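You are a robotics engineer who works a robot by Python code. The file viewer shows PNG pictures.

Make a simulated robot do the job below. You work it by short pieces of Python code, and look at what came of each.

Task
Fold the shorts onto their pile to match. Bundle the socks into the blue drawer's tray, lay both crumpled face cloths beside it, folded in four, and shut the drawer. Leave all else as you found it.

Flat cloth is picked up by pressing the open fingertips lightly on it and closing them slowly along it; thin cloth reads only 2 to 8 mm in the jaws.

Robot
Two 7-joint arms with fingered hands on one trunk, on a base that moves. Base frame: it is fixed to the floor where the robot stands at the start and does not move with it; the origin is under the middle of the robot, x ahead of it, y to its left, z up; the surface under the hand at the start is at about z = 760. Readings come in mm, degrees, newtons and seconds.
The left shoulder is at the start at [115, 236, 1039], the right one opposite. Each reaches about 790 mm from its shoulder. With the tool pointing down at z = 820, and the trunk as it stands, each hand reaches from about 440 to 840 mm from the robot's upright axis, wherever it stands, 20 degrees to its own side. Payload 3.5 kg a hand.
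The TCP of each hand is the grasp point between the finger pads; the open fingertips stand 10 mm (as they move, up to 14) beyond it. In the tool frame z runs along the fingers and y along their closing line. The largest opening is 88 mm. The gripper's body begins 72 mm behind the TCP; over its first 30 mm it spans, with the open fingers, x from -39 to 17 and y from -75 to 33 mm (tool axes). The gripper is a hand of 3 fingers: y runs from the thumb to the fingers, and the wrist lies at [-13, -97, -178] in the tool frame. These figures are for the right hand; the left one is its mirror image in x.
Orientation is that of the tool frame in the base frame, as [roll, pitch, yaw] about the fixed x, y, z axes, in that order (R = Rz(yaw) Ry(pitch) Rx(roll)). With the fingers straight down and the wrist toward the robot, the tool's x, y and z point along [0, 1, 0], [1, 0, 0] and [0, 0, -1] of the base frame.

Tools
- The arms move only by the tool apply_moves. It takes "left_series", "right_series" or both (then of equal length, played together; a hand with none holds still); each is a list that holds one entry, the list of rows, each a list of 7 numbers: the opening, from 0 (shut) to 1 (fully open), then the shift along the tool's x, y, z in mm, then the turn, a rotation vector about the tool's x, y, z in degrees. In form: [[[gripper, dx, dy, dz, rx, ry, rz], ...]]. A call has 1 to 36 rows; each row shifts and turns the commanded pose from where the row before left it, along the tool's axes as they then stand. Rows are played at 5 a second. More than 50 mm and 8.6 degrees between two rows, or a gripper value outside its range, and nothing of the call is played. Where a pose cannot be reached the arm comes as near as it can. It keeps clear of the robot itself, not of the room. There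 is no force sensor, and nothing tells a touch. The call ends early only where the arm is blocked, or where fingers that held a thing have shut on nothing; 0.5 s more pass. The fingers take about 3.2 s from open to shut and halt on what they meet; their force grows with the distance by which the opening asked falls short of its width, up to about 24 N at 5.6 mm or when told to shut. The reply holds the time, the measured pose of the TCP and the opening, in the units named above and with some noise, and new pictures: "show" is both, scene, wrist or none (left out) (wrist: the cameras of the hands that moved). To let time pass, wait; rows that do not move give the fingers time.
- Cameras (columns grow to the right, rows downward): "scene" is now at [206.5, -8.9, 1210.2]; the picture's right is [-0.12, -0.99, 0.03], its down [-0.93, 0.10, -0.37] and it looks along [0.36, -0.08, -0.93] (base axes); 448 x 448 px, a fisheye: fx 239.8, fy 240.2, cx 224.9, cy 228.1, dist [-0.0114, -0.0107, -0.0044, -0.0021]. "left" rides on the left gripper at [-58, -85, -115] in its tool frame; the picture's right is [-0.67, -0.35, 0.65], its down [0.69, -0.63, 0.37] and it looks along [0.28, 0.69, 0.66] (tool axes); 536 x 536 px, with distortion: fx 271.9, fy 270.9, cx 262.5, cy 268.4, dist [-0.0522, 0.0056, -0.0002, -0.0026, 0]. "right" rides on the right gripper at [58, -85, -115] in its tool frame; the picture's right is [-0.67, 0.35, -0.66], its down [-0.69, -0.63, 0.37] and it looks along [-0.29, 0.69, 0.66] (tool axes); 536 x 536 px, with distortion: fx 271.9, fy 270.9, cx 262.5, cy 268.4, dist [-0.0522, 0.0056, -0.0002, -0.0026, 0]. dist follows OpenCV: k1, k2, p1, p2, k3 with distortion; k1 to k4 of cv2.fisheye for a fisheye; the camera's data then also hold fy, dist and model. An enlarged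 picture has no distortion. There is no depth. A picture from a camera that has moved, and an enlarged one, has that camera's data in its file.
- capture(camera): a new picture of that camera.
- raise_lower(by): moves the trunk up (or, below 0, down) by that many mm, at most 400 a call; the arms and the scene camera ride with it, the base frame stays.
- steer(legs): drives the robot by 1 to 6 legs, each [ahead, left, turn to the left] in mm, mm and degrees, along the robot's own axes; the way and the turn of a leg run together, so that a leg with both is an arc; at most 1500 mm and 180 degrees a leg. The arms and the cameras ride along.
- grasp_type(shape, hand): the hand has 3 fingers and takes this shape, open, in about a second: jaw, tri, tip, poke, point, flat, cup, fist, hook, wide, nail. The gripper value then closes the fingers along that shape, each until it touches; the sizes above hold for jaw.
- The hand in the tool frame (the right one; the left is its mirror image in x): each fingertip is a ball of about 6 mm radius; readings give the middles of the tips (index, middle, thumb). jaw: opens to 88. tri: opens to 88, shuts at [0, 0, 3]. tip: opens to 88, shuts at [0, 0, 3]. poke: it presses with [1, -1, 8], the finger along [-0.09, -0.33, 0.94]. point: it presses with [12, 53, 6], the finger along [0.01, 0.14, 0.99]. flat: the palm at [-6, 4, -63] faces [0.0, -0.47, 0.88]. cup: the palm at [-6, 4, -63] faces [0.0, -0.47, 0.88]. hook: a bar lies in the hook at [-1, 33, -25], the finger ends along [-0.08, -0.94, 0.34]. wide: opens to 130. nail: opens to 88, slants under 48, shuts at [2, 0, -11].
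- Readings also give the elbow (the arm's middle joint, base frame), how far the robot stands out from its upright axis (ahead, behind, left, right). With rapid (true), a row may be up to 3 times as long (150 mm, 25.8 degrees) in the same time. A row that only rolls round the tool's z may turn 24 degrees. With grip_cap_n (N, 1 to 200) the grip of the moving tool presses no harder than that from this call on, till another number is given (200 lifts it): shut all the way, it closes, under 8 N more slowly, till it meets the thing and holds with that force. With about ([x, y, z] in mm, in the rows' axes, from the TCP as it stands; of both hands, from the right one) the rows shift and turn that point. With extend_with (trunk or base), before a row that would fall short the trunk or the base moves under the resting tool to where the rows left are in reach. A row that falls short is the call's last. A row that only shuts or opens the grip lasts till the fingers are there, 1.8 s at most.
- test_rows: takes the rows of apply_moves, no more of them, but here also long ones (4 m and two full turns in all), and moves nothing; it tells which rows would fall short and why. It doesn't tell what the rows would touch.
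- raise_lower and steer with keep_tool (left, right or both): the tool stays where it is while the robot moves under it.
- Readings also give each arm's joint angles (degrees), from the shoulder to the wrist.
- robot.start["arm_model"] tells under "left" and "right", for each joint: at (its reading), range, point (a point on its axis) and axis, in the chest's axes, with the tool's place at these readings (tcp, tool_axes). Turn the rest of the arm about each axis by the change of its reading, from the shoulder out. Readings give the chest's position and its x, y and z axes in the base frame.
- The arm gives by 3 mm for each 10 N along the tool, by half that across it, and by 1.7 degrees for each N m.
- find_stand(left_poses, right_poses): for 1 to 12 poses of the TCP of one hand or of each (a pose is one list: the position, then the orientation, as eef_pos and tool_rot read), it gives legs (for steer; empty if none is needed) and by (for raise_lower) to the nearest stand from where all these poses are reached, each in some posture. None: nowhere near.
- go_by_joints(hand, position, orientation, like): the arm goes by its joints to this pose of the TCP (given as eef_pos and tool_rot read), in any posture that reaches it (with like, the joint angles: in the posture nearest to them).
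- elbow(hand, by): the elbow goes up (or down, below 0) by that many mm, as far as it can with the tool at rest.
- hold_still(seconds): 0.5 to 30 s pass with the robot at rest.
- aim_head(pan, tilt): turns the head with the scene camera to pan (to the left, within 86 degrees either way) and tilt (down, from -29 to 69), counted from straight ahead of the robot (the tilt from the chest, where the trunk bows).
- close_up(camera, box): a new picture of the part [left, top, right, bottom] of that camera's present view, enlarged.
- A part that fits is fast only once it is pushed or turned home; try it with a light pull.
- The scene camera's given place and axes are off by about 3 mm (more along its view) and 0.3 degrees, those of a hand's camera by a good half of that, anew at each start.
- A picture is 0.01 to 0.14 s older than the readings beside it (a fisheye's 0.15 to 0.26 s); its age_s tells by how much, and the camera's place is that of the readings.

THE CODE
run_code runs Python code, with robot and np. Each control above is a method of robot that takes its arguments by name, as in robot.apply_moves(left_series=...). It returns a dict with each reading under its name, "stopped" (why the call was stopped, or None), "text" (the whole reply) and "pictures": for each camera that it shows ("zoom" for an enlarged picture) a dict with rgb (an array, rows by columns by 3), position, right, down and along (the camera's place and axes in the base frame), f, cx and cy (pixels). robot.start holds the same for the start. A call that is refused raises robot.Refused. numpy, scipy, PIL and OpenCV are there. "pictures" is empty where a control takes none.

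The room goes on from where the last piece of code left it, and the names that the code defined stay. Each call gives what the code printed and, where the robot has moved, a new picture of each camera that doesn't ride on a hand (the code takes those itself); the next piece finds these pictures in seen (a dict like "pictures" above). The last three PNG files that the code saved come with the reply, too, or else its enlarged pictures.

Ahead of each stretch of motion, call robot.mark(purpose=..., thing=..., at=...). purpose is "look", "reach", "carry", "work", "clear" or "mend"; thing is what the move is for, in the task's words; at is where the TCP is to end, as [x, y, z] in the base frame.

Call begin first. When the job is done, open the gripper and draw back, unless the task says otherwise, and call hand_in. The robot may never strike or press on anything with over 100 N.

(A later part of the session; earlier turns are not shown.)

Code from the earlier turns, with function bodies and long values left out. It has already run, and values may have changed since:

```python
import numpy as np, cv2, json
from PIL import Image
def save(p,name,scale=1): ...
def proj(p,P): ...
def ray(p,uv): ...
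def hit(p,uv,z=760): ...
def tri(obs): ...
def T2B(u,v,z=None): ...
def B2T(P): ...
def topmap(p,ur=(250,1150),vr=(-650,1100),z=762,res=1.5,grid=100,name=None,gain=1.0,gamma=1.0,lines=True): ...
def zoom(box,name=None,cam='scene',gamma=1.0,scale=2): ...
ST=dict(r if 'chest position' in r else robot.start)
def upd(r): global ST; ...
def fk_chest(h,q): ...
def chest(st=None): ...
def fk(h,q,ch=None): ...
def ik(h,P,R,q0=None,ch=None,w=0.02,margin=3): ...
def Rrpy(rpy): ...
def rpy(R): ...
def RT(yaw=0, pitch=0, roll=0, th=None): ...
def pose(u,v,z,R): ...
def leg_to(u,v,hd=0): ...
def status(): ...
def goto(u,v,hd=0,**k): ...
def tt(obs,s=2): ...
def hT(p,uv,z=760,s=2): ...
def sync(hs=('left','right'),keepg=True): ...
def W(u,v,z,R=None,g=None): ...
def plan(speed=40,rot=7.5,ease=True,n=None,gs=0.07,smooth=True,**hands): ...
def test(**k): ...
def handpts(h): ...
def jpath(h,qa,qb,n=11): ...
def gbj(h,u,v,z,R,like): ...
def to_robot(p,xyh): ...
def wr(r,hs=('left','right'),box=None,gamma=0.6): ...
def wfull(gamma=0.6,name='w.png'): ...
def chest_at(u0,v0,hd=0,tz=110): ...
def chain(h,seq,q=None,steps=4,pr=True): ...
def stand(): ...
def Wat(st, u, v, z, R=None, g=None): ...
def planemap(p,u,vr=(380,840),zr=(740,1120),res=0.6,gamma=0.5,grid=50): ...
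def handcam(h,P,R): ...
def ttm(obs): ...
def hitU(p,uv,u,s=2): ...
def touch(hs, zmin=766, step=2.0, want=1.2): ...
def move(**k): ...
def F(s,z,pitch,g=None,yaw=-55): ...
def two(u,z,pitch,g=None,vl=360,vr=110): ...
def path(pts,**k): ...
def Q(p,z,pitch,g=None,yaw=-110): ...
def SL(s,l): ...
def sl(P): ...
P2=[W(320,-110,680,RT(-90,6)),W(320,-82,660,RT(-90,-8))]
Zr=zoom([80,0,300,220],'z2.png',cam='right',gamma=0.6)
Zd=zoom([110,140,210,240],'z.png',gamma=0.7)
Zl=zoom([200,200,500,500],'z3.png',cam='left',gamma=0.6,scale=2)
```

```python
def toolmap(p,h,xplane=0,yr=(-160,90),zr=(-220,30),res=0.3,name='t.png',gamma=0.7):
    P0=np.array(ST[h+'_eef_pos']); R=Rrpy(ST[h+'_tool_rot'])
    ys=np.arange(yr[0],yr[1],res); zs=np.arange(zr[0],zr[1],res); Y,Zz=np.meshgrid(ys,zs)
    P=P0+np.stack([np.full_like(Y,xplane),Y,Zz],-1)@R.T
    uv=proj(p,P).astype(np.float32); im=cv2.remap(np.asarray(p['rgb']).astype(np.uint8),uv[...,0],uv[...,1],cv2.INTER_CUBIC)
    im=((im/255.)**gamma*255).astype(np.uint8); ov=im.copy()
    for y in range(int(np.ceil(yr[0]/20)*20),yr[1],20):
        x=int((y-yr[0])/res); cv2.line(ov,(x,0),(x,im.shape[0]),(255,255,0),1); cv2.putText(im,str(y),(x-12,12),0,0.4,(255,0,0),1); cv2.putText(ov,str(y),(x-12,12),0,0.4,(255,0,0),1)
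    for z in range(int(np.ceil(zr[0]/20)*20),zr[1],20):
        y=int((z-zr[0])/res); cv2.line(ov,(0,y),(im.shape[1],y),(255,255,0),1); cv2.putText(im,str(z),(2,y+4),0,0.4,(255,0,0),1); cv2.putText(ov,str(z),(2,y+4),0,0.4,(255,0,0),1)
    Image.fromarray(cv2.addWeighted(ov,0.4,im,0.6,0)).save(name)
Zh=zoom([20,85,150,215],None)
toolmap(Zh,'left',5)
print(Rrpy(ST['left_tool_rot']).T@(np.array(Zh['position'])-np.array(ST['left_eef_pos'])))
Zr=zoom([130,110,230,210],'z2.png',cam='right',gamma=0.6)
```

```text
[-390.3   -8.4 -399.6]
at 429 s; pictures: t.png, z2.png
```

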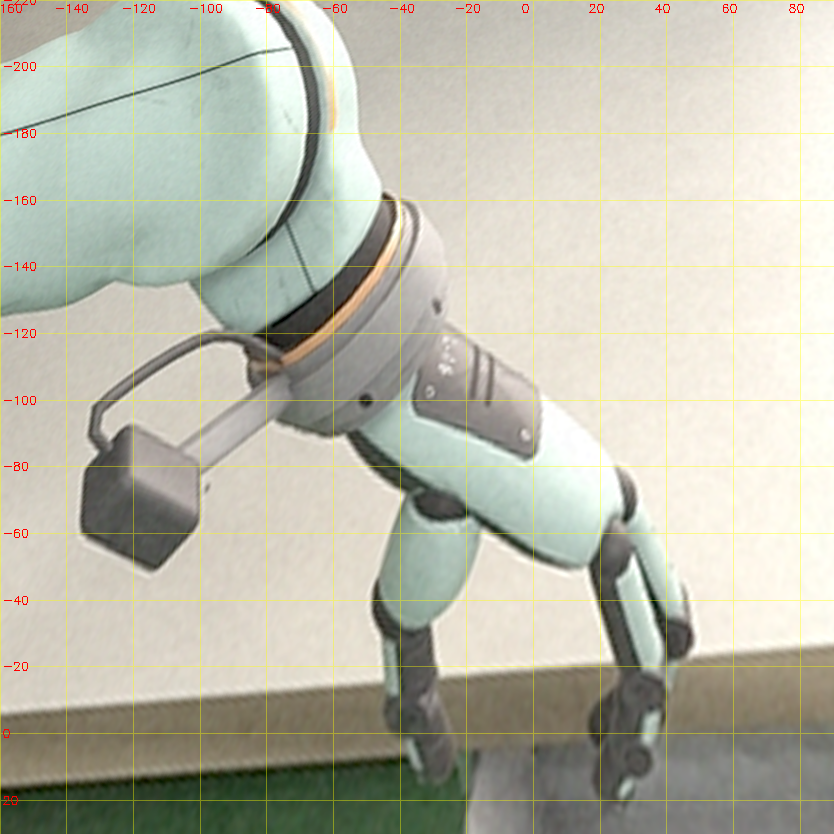

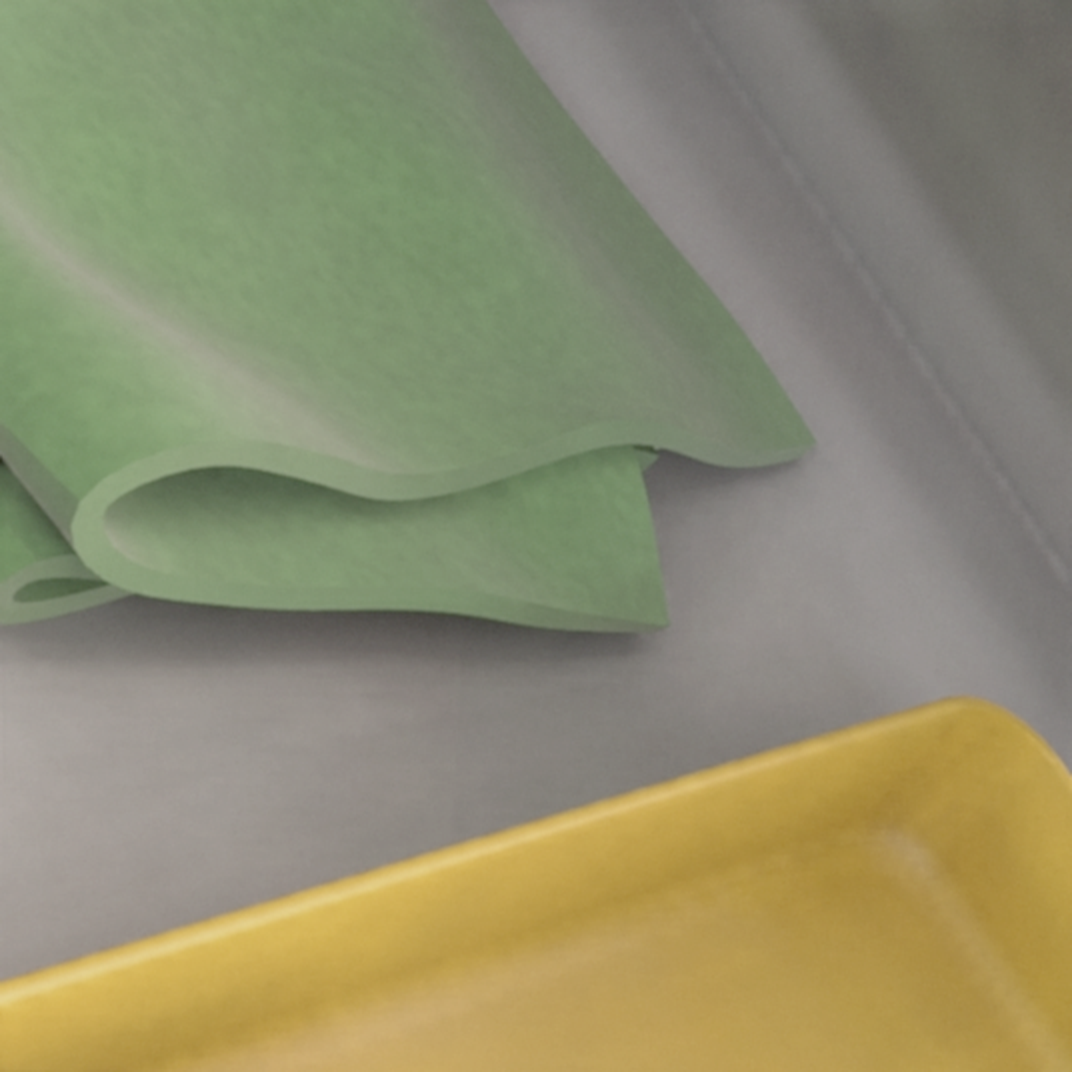

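```python
print('hidden corner',hT(Zr,(657,455),626).round(0),'L3',hT(Zr,(665,626),629).round(0),'L4',hT(Zr,(812,445),625).round(0))
for uv in [(90,520),(230,447),(400,476),(600,424)]: print(uv,[hT(Zr,uv,z).round(0) for z in (638,645,652)])
A=[W(296,-110,790,RT(-62,-12),0.52),W(300,-168,720,RT(-32,-15),0.6),W(301.5,-172.3,660,RT(-28,-15),0.6)]
B=[W(301.5,-172.3,644,RT(-28,-15),0.6)]
C=[W(317,-168,644,RT(-13,-10),1.0)]
t=test(left=A+B+C,speed=20); print(t['text'][:300])
st=(-280.2,-53.2,-25.1,-10)
chain('left',[(301,-50,808,RT(-85,-10),st),(300,-168,720,RT(-32,-15),st),(301,-172,644,RT(-28,-15),st),(317,-168,644,RT(-13,-10),st)])
```

```text
hidden corner [ 369. -161.  626.] L3 [ 343. -191.  629.] L4 [ 408. -163.  625.]
(90, 520) [array([ 249., -164.,  638.]), array([ 243., -168.,  645.]), array([ 238., -172.,  652.])]
(230, 447) [array([ 278., -156.,  638.]), array([ 272., -161.,  645.]), array([ 265., -165.,  652.])]
(400, 476) [array([ 303., -164.,  638.]), array([ 296., -169.,  645.]), array([ 289., -173.,  652.])]
(600, 424) [array([ 348., -161.,  638.]), array([ 339., -165.,  645.]), array([ 331., -170.,  652.])]
20 rows: every row is in reach
left fingertips at the last pose, as now bent (base frame): [[384.0, -32.0, 634.0], [382.0, -18.0, 634.0], [334.0, -36.0, 644.0]]
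every row is in reach
left fingertips at the last pose, as now bent (base frame): [[384.0, -32.0, 634.0], [382.0, -18.0, 634.0], [334.0, -36.0, 644.0]]
l (301, -50, 808) (-280.2, -53.2, -25.1, -10) e 0 [ 65.  76. -45. 107. 114. -77.   4.] elb [180. 273. 997.] wr [ 308.   15. 1000.]
l (300, -168, 720) (-280.2, -53.2, -25.1, -10) e 0 [ 73.  50. -60.  97.  81. -89.  81.] elb [212. 149. 936.] wr [ 266. -132.  917.]
l (301, -172, 644) (-280.2, -53.2, -25.1, -10) e 0 [ 68.  44. -63.  89.  70. -82.  82.] elb [197. 135. 896.] wr [ 265. -138.  841.]
l (317, -168, 644) (-280.2, -53.2, -25.1, -10) e 0 [ 67.  43. -63.  89.  63. -87. 101.] elb [194. 134. 889.] wr [ 257. -141.  836.]
at 429 s; pictures: scene
```

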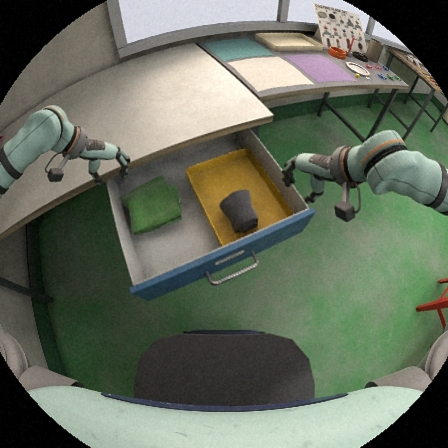

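```python
robot.mark(purpose='mend',thing='green face cloth',at=list(T2B(317,-168,644)))
r=move(left=A,speed=22,rot=7)
def tipsT(h):
    return B2T(np.array(ST[h+'_eef_pos'])+np.array(ST[h+'_fingertips'])@Rrpy(ST[h+'_tool_rot']).T).round(1)
print(tipsT('left'))
Zr=zoom([120,80,250,210],'z2.png',cam='right',gamma=0.6)
Zl=zoom([150,180,450,480],'z3.png',cam='left',gamma=0.6,scale=2)
```

```text
left at [ 304.  -172.6  657.5] err [ 2.5 -0.3 -2.5] 0.1 gap 51.8 tips [[-4.8, 31.5, 4.5], [10.3, 32.5, 3.1], [0.1, -33.5, 3.7]] elbow [204.7 138.5 912. ] t 432.3
[[ 327.6 -190.5  645. ]
 [ 335.8 -177.8  646.1]
 [ 274.6 -156.9  662.6]]
at 432 s; pictures: scene, z2.png, z3.png
```

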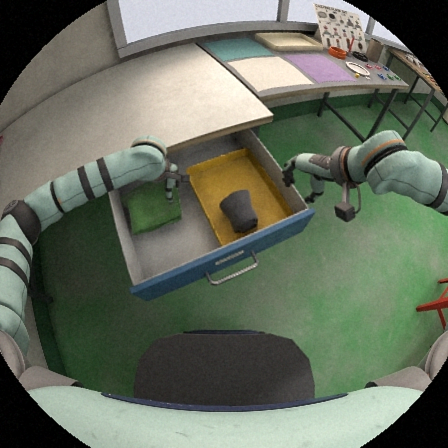

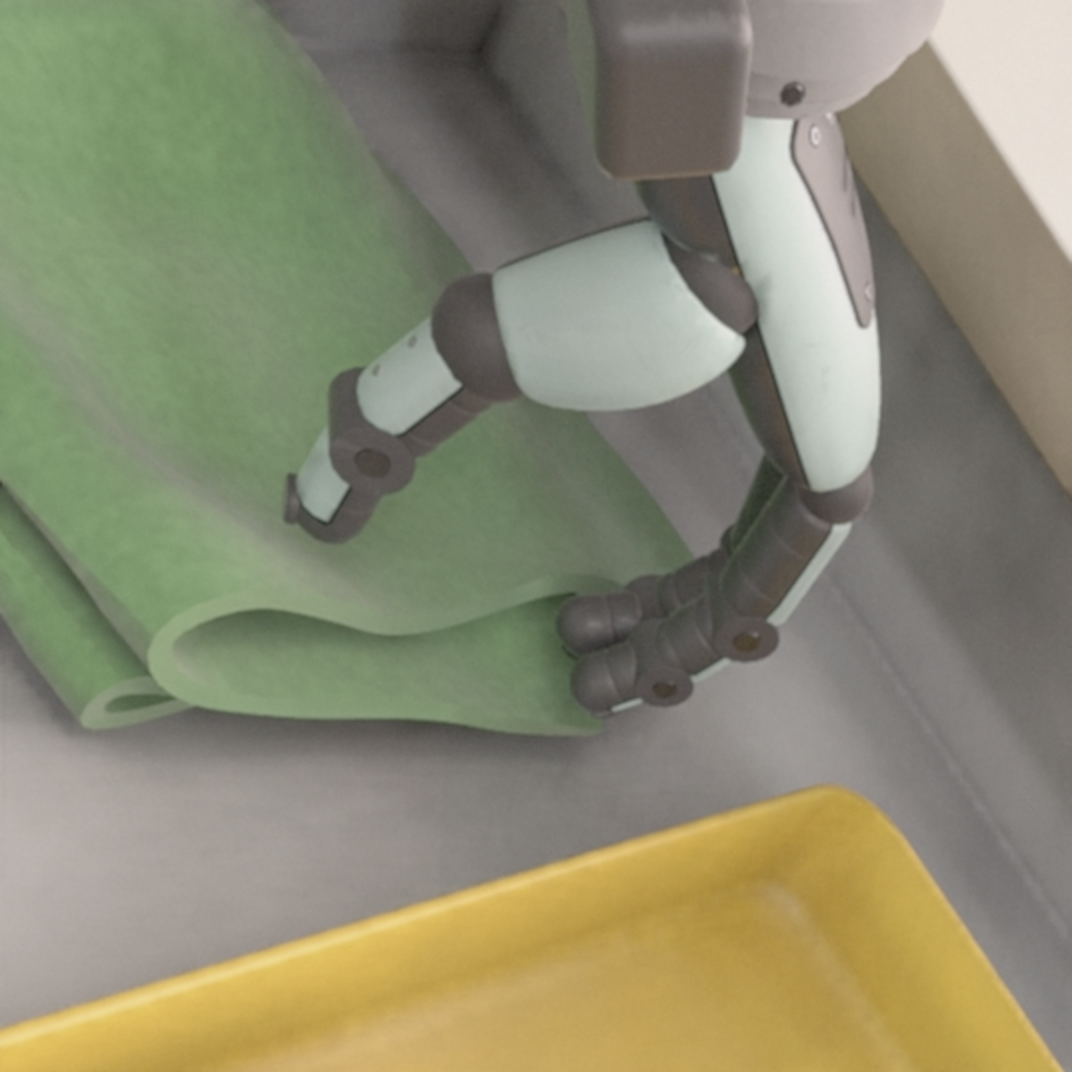

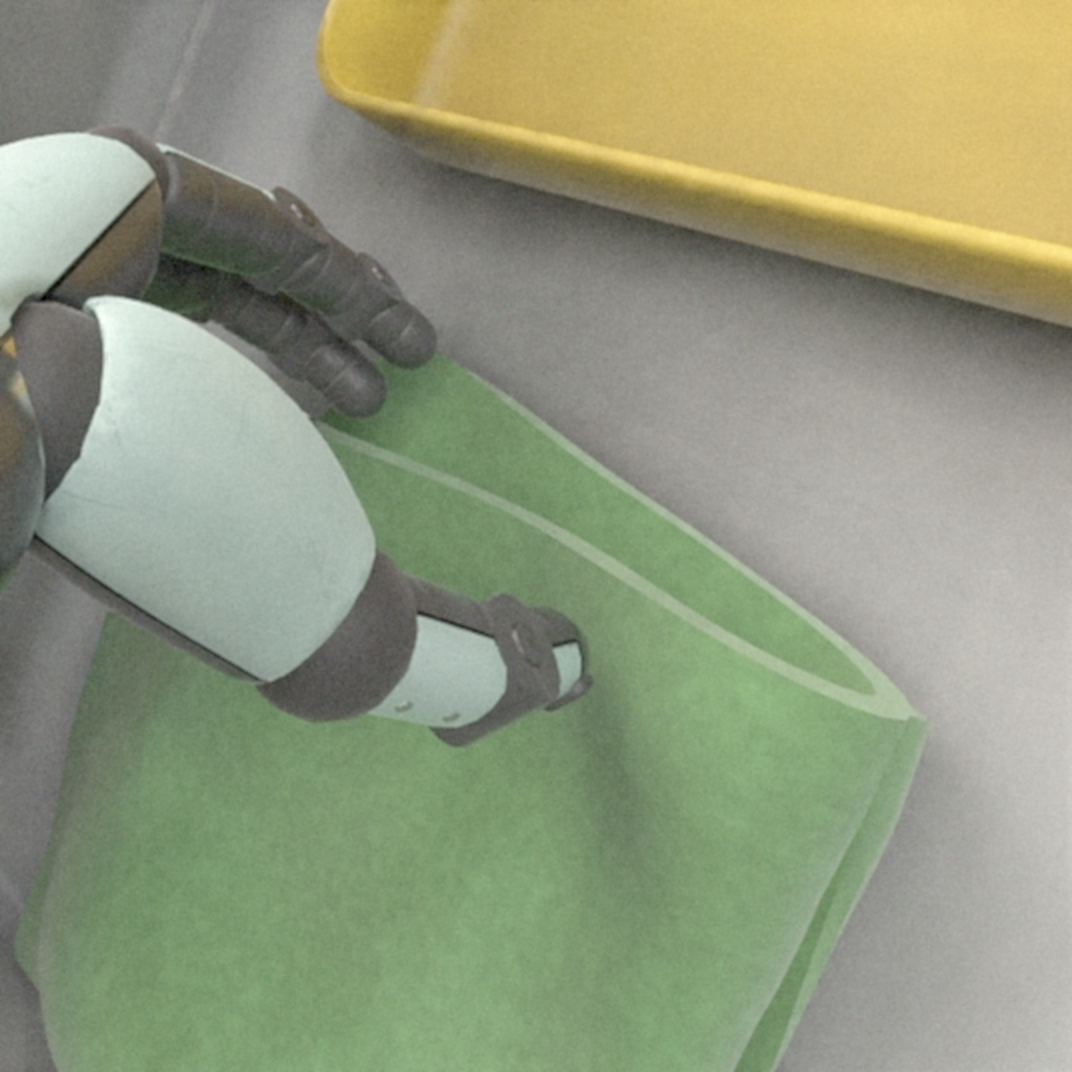

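```python
r=move(left=[W(301.5,-172.3,644.5,RT(-28,-15.5),0.6)],speed=6)
print(tipsT('left'))
r=move(left=[W(309.5,-170.2,644.5,RT(-19.5,-12.5),0.8)],speed=4,gs=0.04,ease=False)
print(tipsT('left'))
Zr=zoom([120,80,250,210],'z2.png',cam='right',gamma=0.6)
Zl=zoom([150,180,450,480],'z3.png',cam='left',gamma=0.6,scale=2)
```

```text
left at [ 304.7 -172.8  642.4] err [ 3.2 -0.5 -2.1] 0.1 gap 51.8 tips [[-4.8, 31.5, 4.5], [10.3, 32.5, 3.1], [0.1, -33.5, 3.7]] elbow [201.8 134.3 905. ] t 433.9
[[ 328.2 -190.7  629.6]
 [ 336.4 -178.   630.7]
 [ 275.3 -157.1  647.8]]
left at [ 311.9 -171.   643.3] err [ 2.4 -0.8 -1.2] 0.1 gap 71.0 tips [[-4.8, 41.0, 4.2], [8.5, 40.7, 3.5], [-0.4, -42.0, 2.2]] elbow [200.4 136.  901. ] t 435.3
[[ 347.2 -188.6  630.4]
 [ 351.5 -176.   631.2]
 [ 272.6 -157.6  650.2]]
at 435 s; pictures: scene, z2.png, z3.png
```

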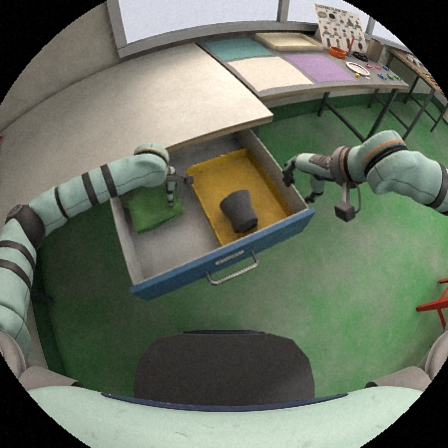

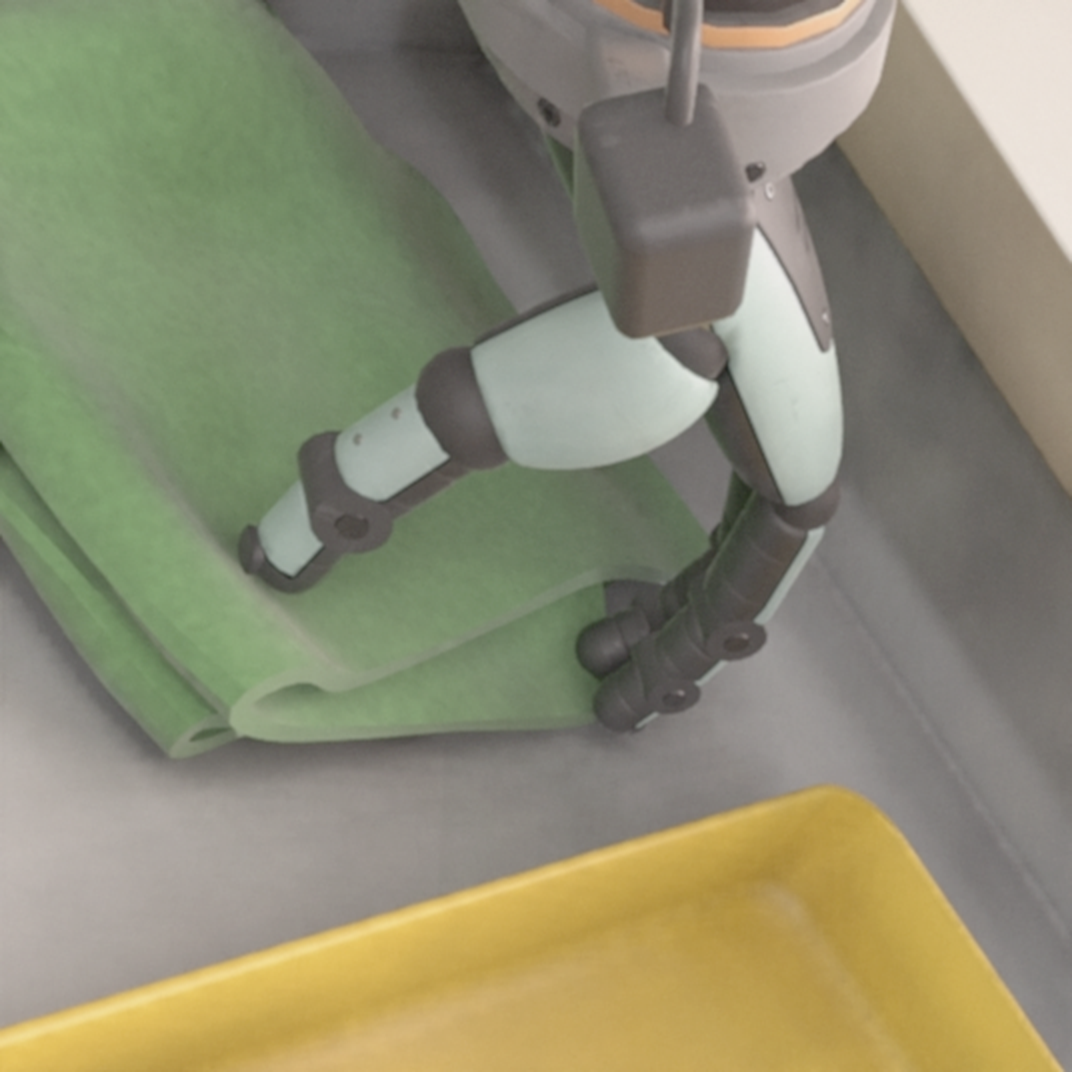

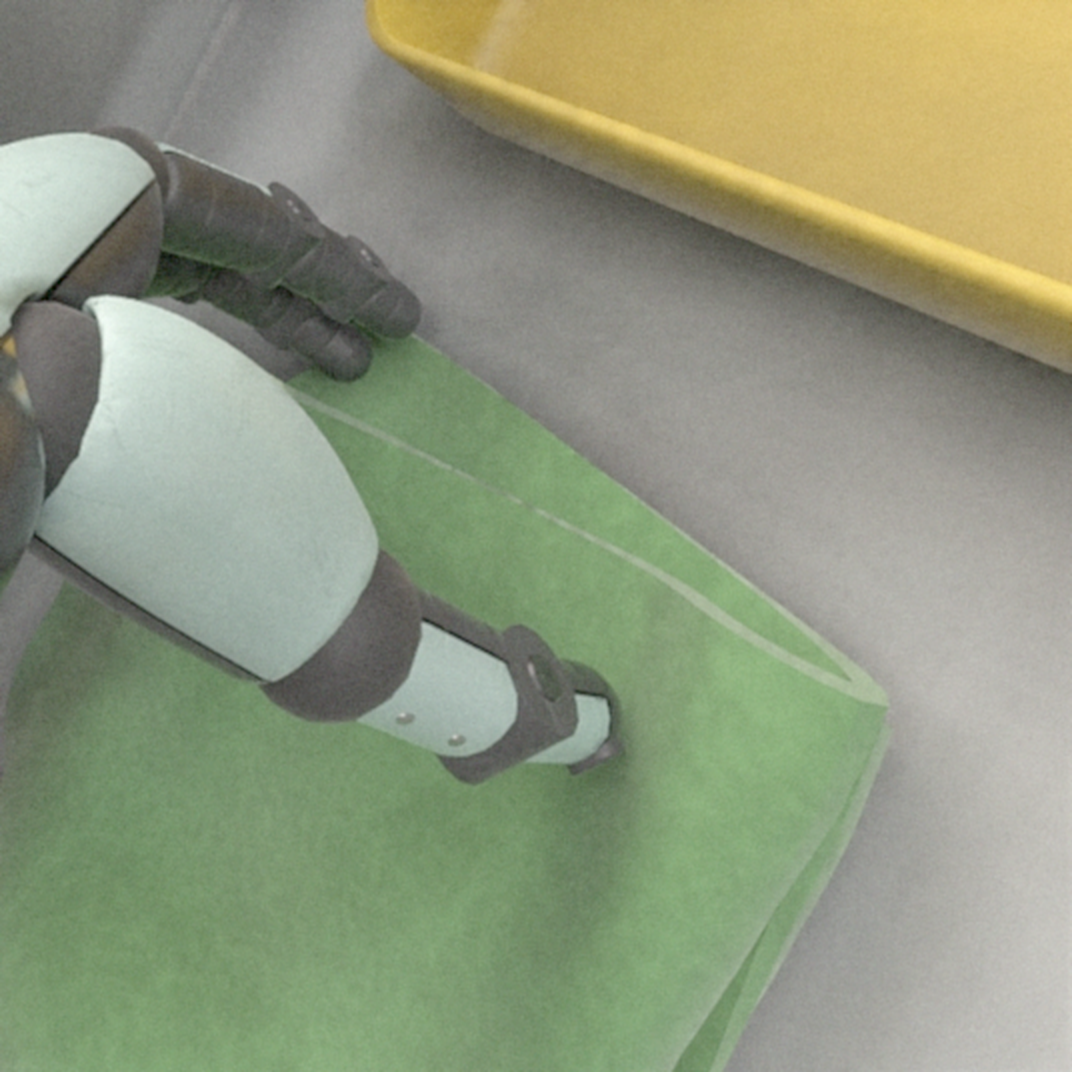

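```python
Zd=zoom([110,150,210,250],'z.png',gamma=0.7)
print('upper crease',ttm([(Zr,(233,720),2),(Zl,(886,700),2)]))
print('lower crease',hT(Zr,(172,752),625).round(0), 'before', hT(Zr,(85,722),625).round(0))
print('L4 far edge',[hT(Zr,uv,626).round(0) for uv in [(705,535),(650,455),(510,300),(420,170)]],'before',[hT(Zr,uv,626).round(0) for uv in [(695,560),(600,430),(470,260),(390,165)]])
topmap(Zd,(200,460),(-240,0),632,0.3,50,'top.png',gamma=0.7)
```

```text
upper crease (array([ 245. , -183.4,  647.5]), [0.6, 0.6])
lower crease [ 248. -175.  625.] before [ 237. -167.  625.]
L4 far edge [array([ 417., -149.,  626.]), array([ 417., -127.,  626.]), array([405., -85., 626.]), array([405., -52., 626.])] before [array([ 408., -155.,  626.]), array([ 406., -120.,  626.]), array([401., -75., 626.]), array([397., -51., 626.])]
at 435 s; pictures: z.png, top.png
```

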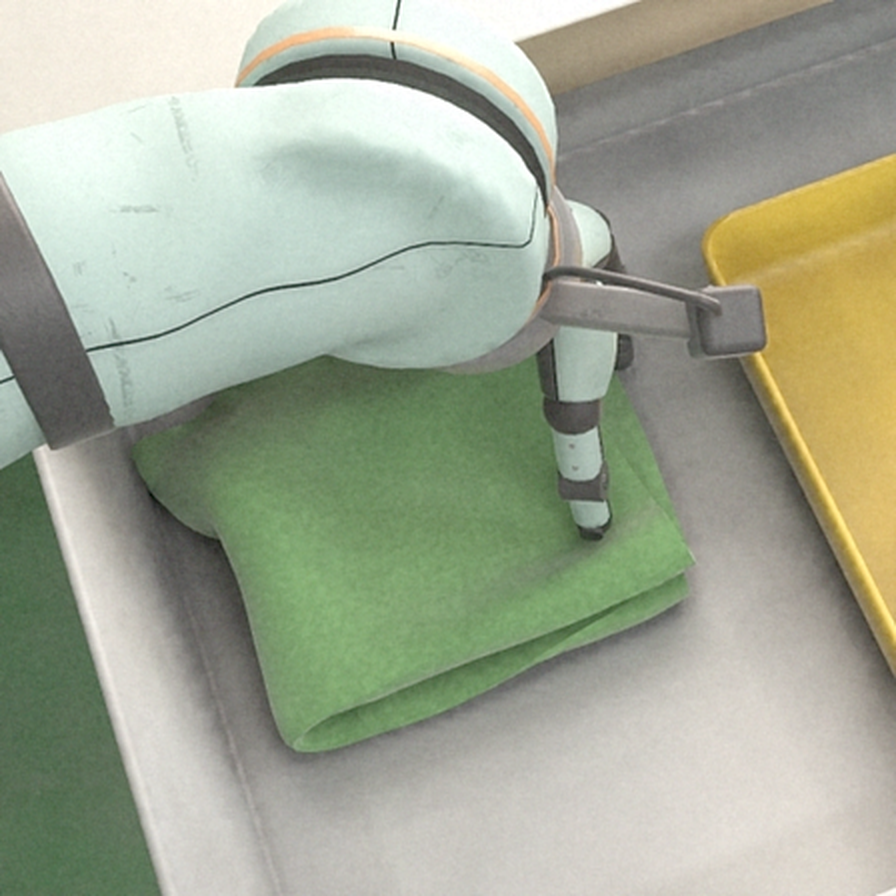

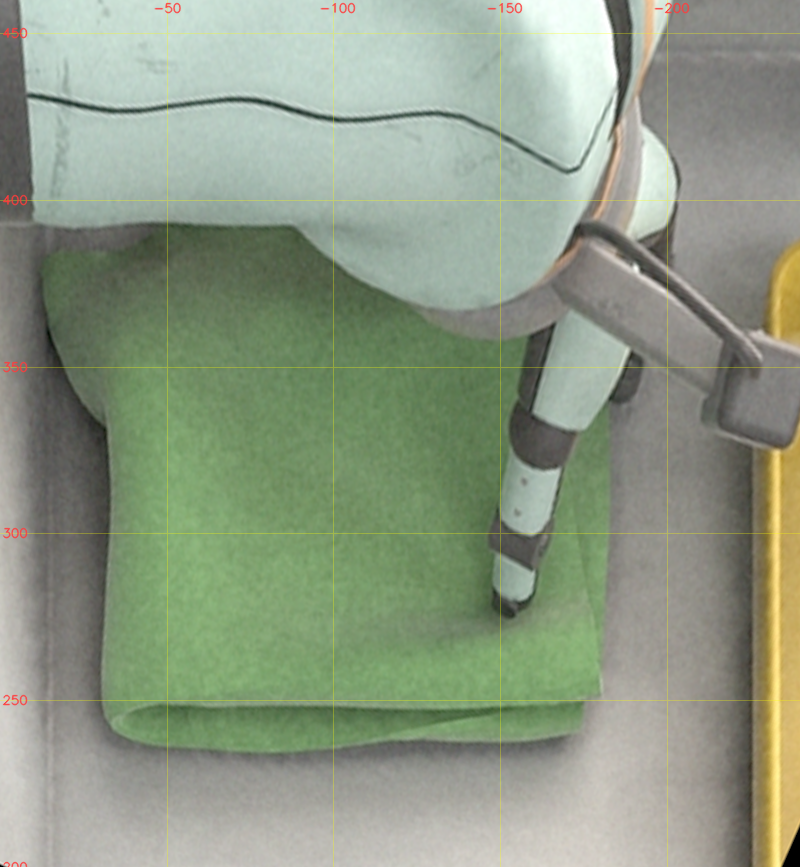

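```python
def from_tips(Th,Mi,off=(2.5,-0.6,-2.2),xm=9.0):
    Th=np.array(Th,float); Mi=np.array(Mi,float); D=np.linalg.norm(Mi-Th); Y=np.sqrt(D*D-xm*xm)/2; g=(Y-6.7)/43.3
    from scipy.optimize import least_squares
    def f(x):
        R=RT(x[0],x[1]); v=R@np.array([xm,2*Y,0.8]); return B2T(v)-(Mi-Th)
    x=least_squares(f,[-20,-10]).x; R=RT(*x)
    P=Th-B2T(R@np.array([0,-Y,2.7]))-np.array(off)
    return W(*P,R,float(min(g,1))),(P.round(1),x.round(1),round(g,2))
Mi=(351,-176,629.3)
seq=[from_tips((274,-157.5,657),(351,-176,630)),from_tips((302,-153,654),(351,-176,630)),from_tips((302,-153,641.6),Mi)]
seq2=[from_tips((292,-155.5,641.6),Mi),from_tips((282,-158,641.8),Mi)]
for w,i in seq+seq2: print(i)
r=move(left=[w for w,i in seq],speed=6,rot=4,gs=0.05,ease=False,smooth=False)
print(tipsT('left'))
r=move(left=[w for w,i in seq2],speed=3,rot=3,gs=0.035,ease=False,smooth=False)
print(tipsT('left'))
Zr=zoom([120,80,250,210],'z2.png',cam='right',gamma=0.6)
Zl=zoom([150,180,450,480],'z3.png',cam='left',gamma=0.6,scale=2)
```

```text
(array([ 309.4, -170.7,  648.6]), array([-20. , -18.4]), np.float64(0.81))
(array([ 322.5, -168.3,  647. ]), array([-34.7, -23.4]), np.float64(0.52))
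(array([ 322. , -168. ,  640.7]), array([-34.7, -12.1]), np.float64(0.48))
(array([ 317.4, -169.4,  640.7]), array([-27.4, -10.5]), np.float64(0.57))
(array([ 312.8, -170.8,  640.8]), array([-21.9,  -9.4]), np.float64(0.67))
left at [ 324.2 -168.6  639.4] err [ 2.2 -0.6 -1.3] 0.4 gap 41.9 tips [[-5.4, 25.9, 2.7], [9.1, 26.9, 2.6], [0.7, -26.9, 3.1]] elbow [200.3 143.6 902. ] t 437.7
[[ 341.6 -187.1  631.4]
 [ 350.6 -175.7  631.4]
 [ 302.4 -152.8  641.9]]
left at [ 315.2 -171.1  639.5] err [ 2.4 -0.4 -1.3] 0.3 gap 61.4 tips [[-5.3, 36.1, 2.9], [8.7, 36.4, 3.5], [0.0, -39.5, 1.5]] elbow [195.4 142.4 892. ] t 439.4
[[ 345.9 -189.1  630.8]
 [ 351.3 -176.2  630.3]
 [ 278.8 -156.5  644.3]]
at 440 s; pictures: scene, z2.png, z3.png
```

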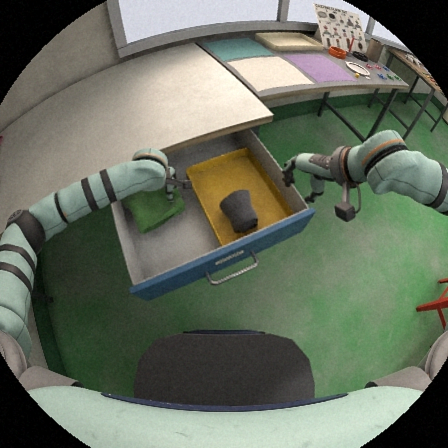

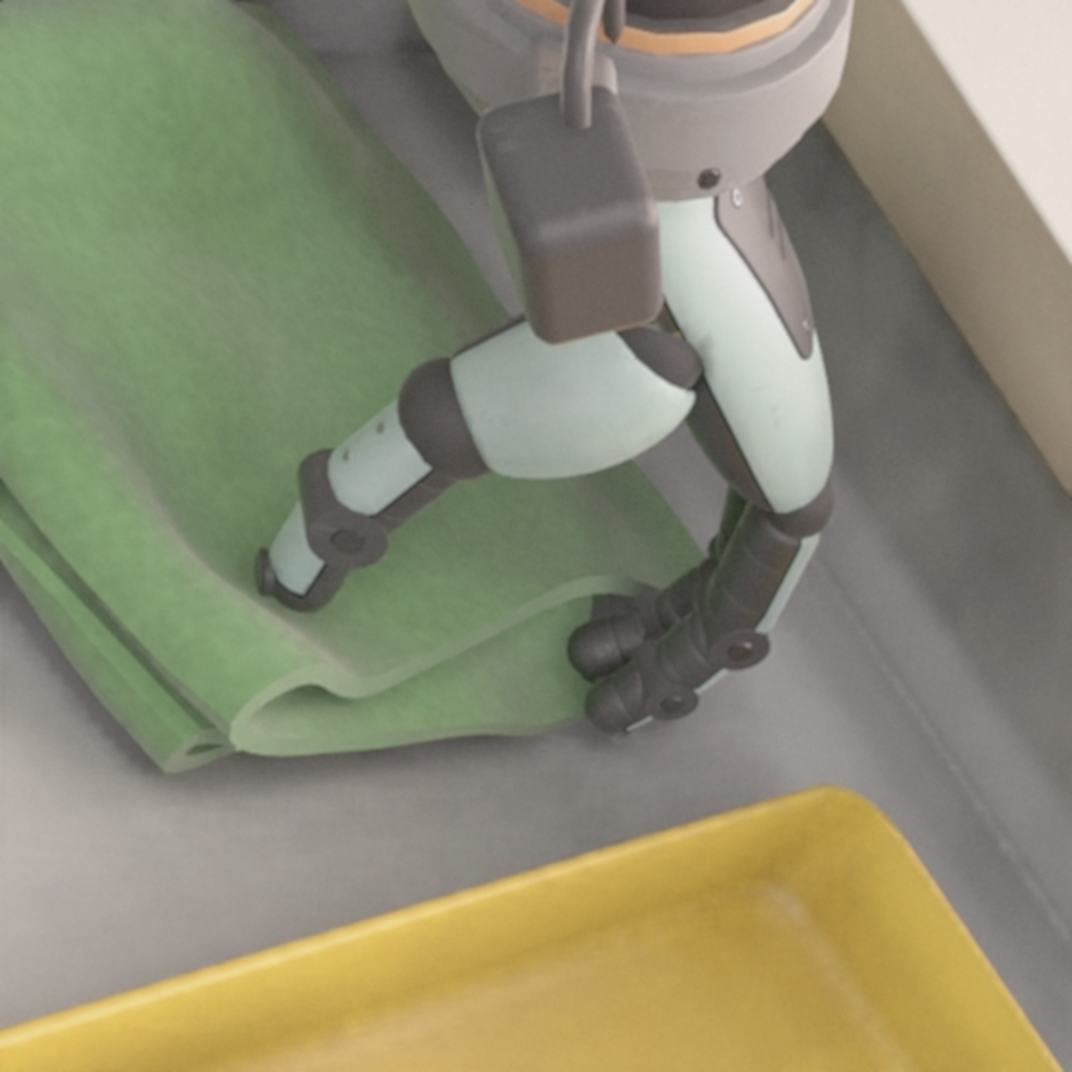

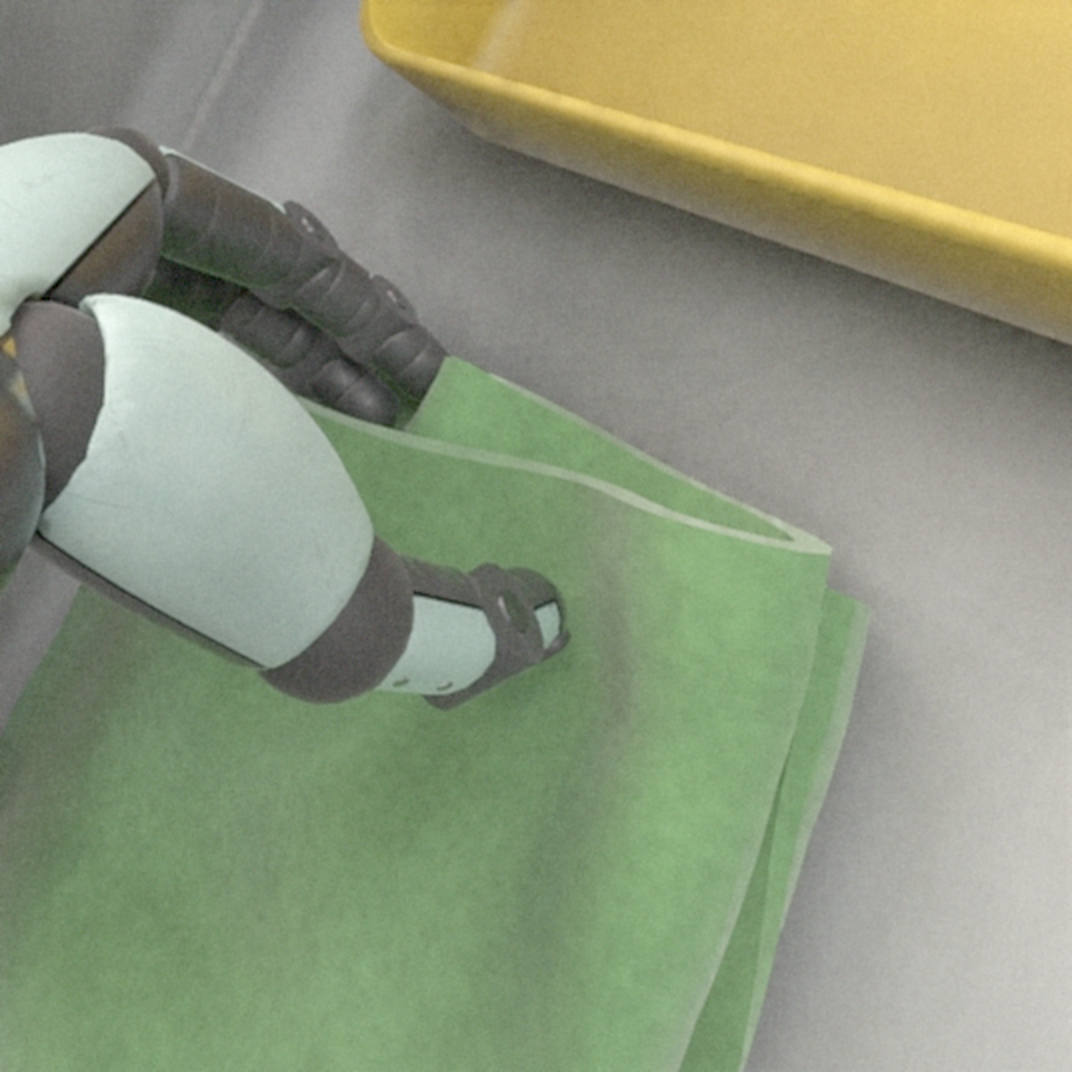

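```python
seq=[from_tips((281,-157,655),(355,-177,640)),from_tips((296,-158,657),(340,-180,647))]
for w,i in seq: print(i)
r=move(left=[w for w,i in seq],speed=7,rot=5,gs=0.06,ease=False,smooth=False)
print(tipsT('left'))
Zr=zoom([120,80,250,210],'z2.png',cam='right',gamma=0.6)
Zl=zoom([170,200,410,440],'z3.png',cam='left',gamma=0.6,scale=2)
```

```text
(array([ 314.4, -170.8,  652.7]), array([-21.9, -10.6]), np.float64(0.74))
(array([ 313.2, -172.3,  657.2]), array([-37.1, -10.8]), np.float64(0.42))
left at [ 315.8 -173.   655.7] err [ 2.6 -0.7 -1.5] 0.5 gap 36.0 tips [[-4.9, 23.4, 3.9], [9.0, 24.2, 3.1], [0.6, -22.9, 1.6]] elbow [200.8 149.9 906. ] t 442.3
[[ 330.7 -190.3  647.6]
 [ 339.8 -179.8  648.3]
 [ 298.  -158.8  658.3]]
at 442 s; pictures: scene, z2.png, z3.png
```

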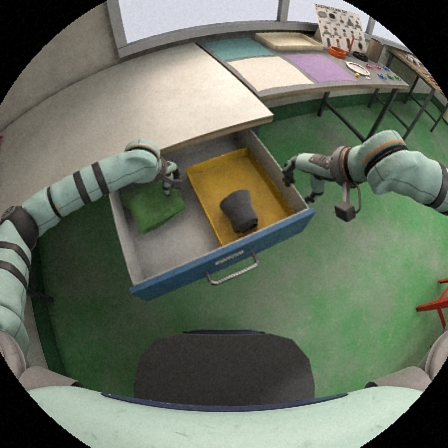

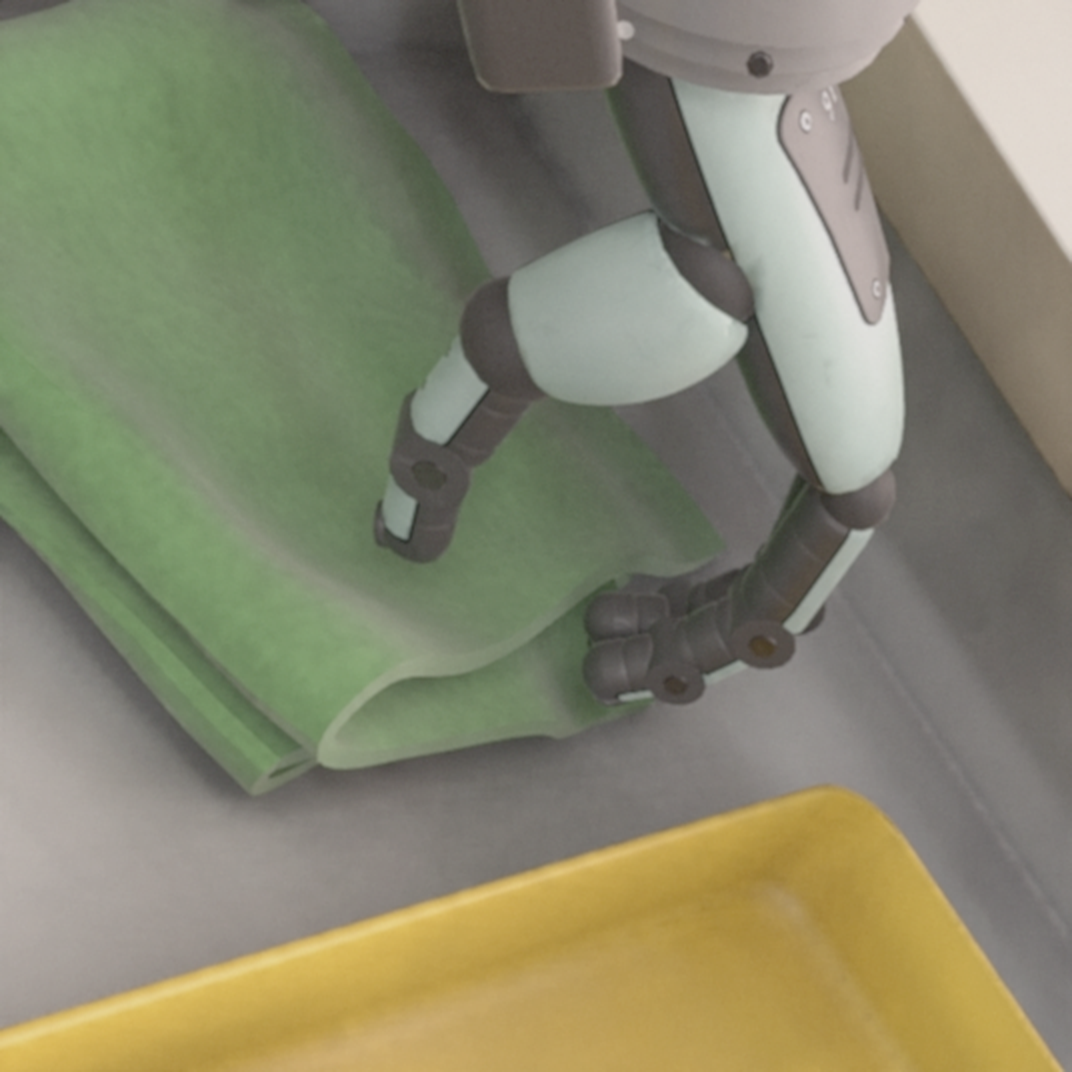

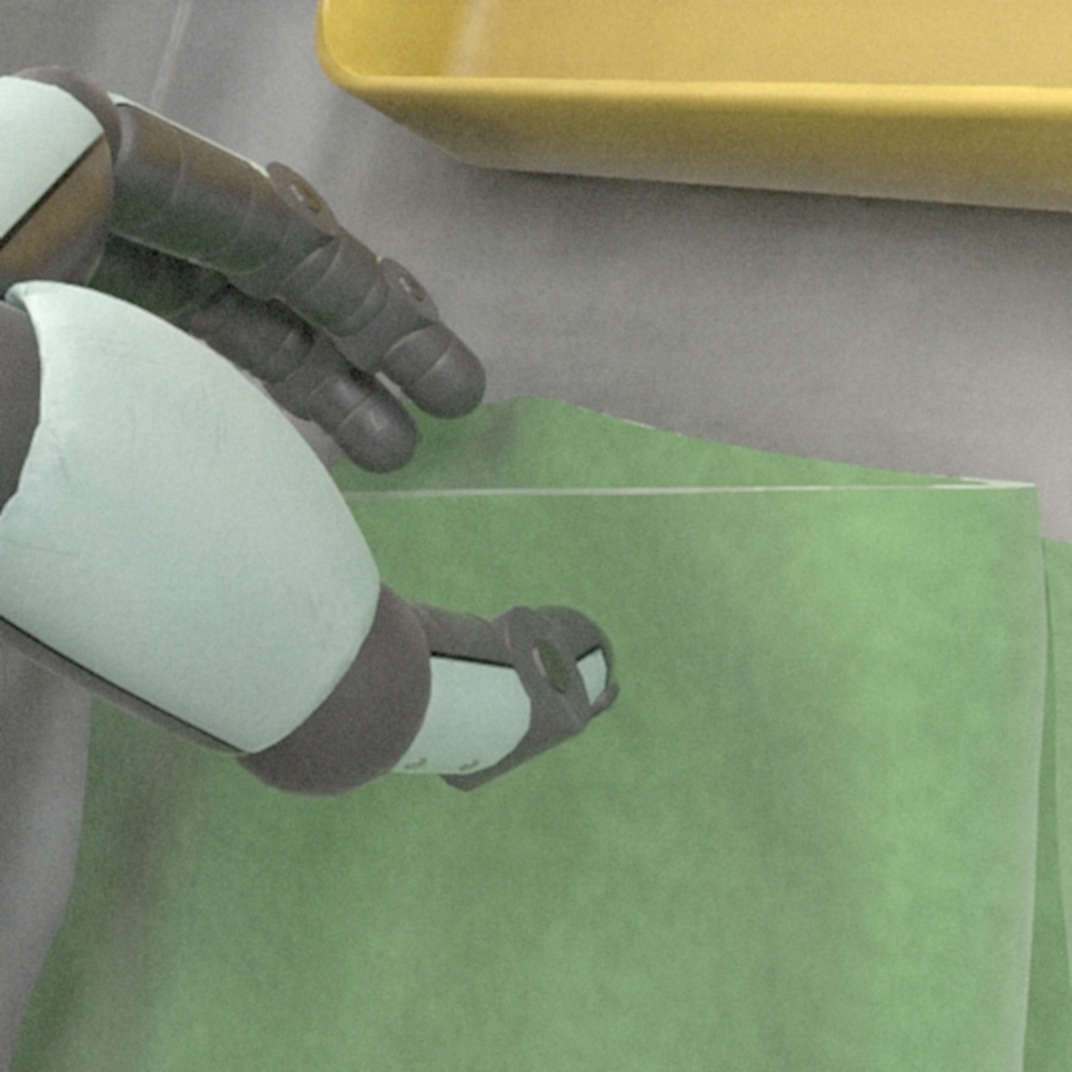

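```python
status()
Zr=zoom([120,80,250,210],None,cam='right',gamma=0.6)
Zl=zoom([170,200,410,440],None,cam='left',gamma=0.6,scale=2)
print('upper crease',ttm([(Zr,(320,757),2),(Zl,(1034,486),2)]))
print('L3 bump',ttm([(Zr,(553,735),2),(Zl,(530,398),2)]))
print('L4 corner',hT(Zr,(723,548),624).round(0),'L3 end',hT(Zr,(645,708),626).round(0),'lower crease',hT(Zr,(255,792),624).round(0))
print('L3 edge (left cam)',[hT(Zl,uv,628).round(0) for uv in [(480,405),(410,400),(335,465)]])
print('L4 edge (left cam)',[hT(Zl,uv,638).round(0) for uv in [(345,495),(500,492),(700,490)]])
Zd=zoom([110,150,210,250],'z.png',gamma=0.7)
topmap(Zd,(200,460),(-240,0),632,0.3,50,'top.png',gamma=0.7)
Zl2=zoom([150,150,536,536],'z3.png',cam='left',gamma=0.6,scale=2)
```

```text
t 442.3 stop None base uv [-280.2  -53.2] hd -25.1 chest z 1031.0 [-119.0, 336.0]
  left [ 315.8 -173.   655.7] [-169.5, -0.4, 75.8] gap 36.0 q [67.9, 47.6, -63.0, 91.4, 66.7, -74.7, 71.7]
  right [  86.6 -384.7  827.4] [179.8, 0.0, 126.9] gap 36.0 q [73.0, 76.2, -55.5, 133.6, 81.4, -69.7, 60.6]
upper crease (array([ 255.3, -193.7,  648.4]), [0.7, 0.7])
L3 bump (array([ 327.2, -191.5,  632. ]), [0.3, 0.3])
L4 corner [ 423. -152.  624.] L3 end [ 363. -187.  626.] lower crease [ 260. -185.  624.]
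L3 edge (left cam) [array([ 339., -189.,  628.]), array([ 353., -187.,  628.]), array([ 365., -173.,  628.])]
L4 edge (left cam) [array([ 353., -169.,  638.]), array([ 325., -177.,  638.]), array([ 295., -184.,  638.])]
at 442 s; pictures: z.png, top.png, z3.png
```

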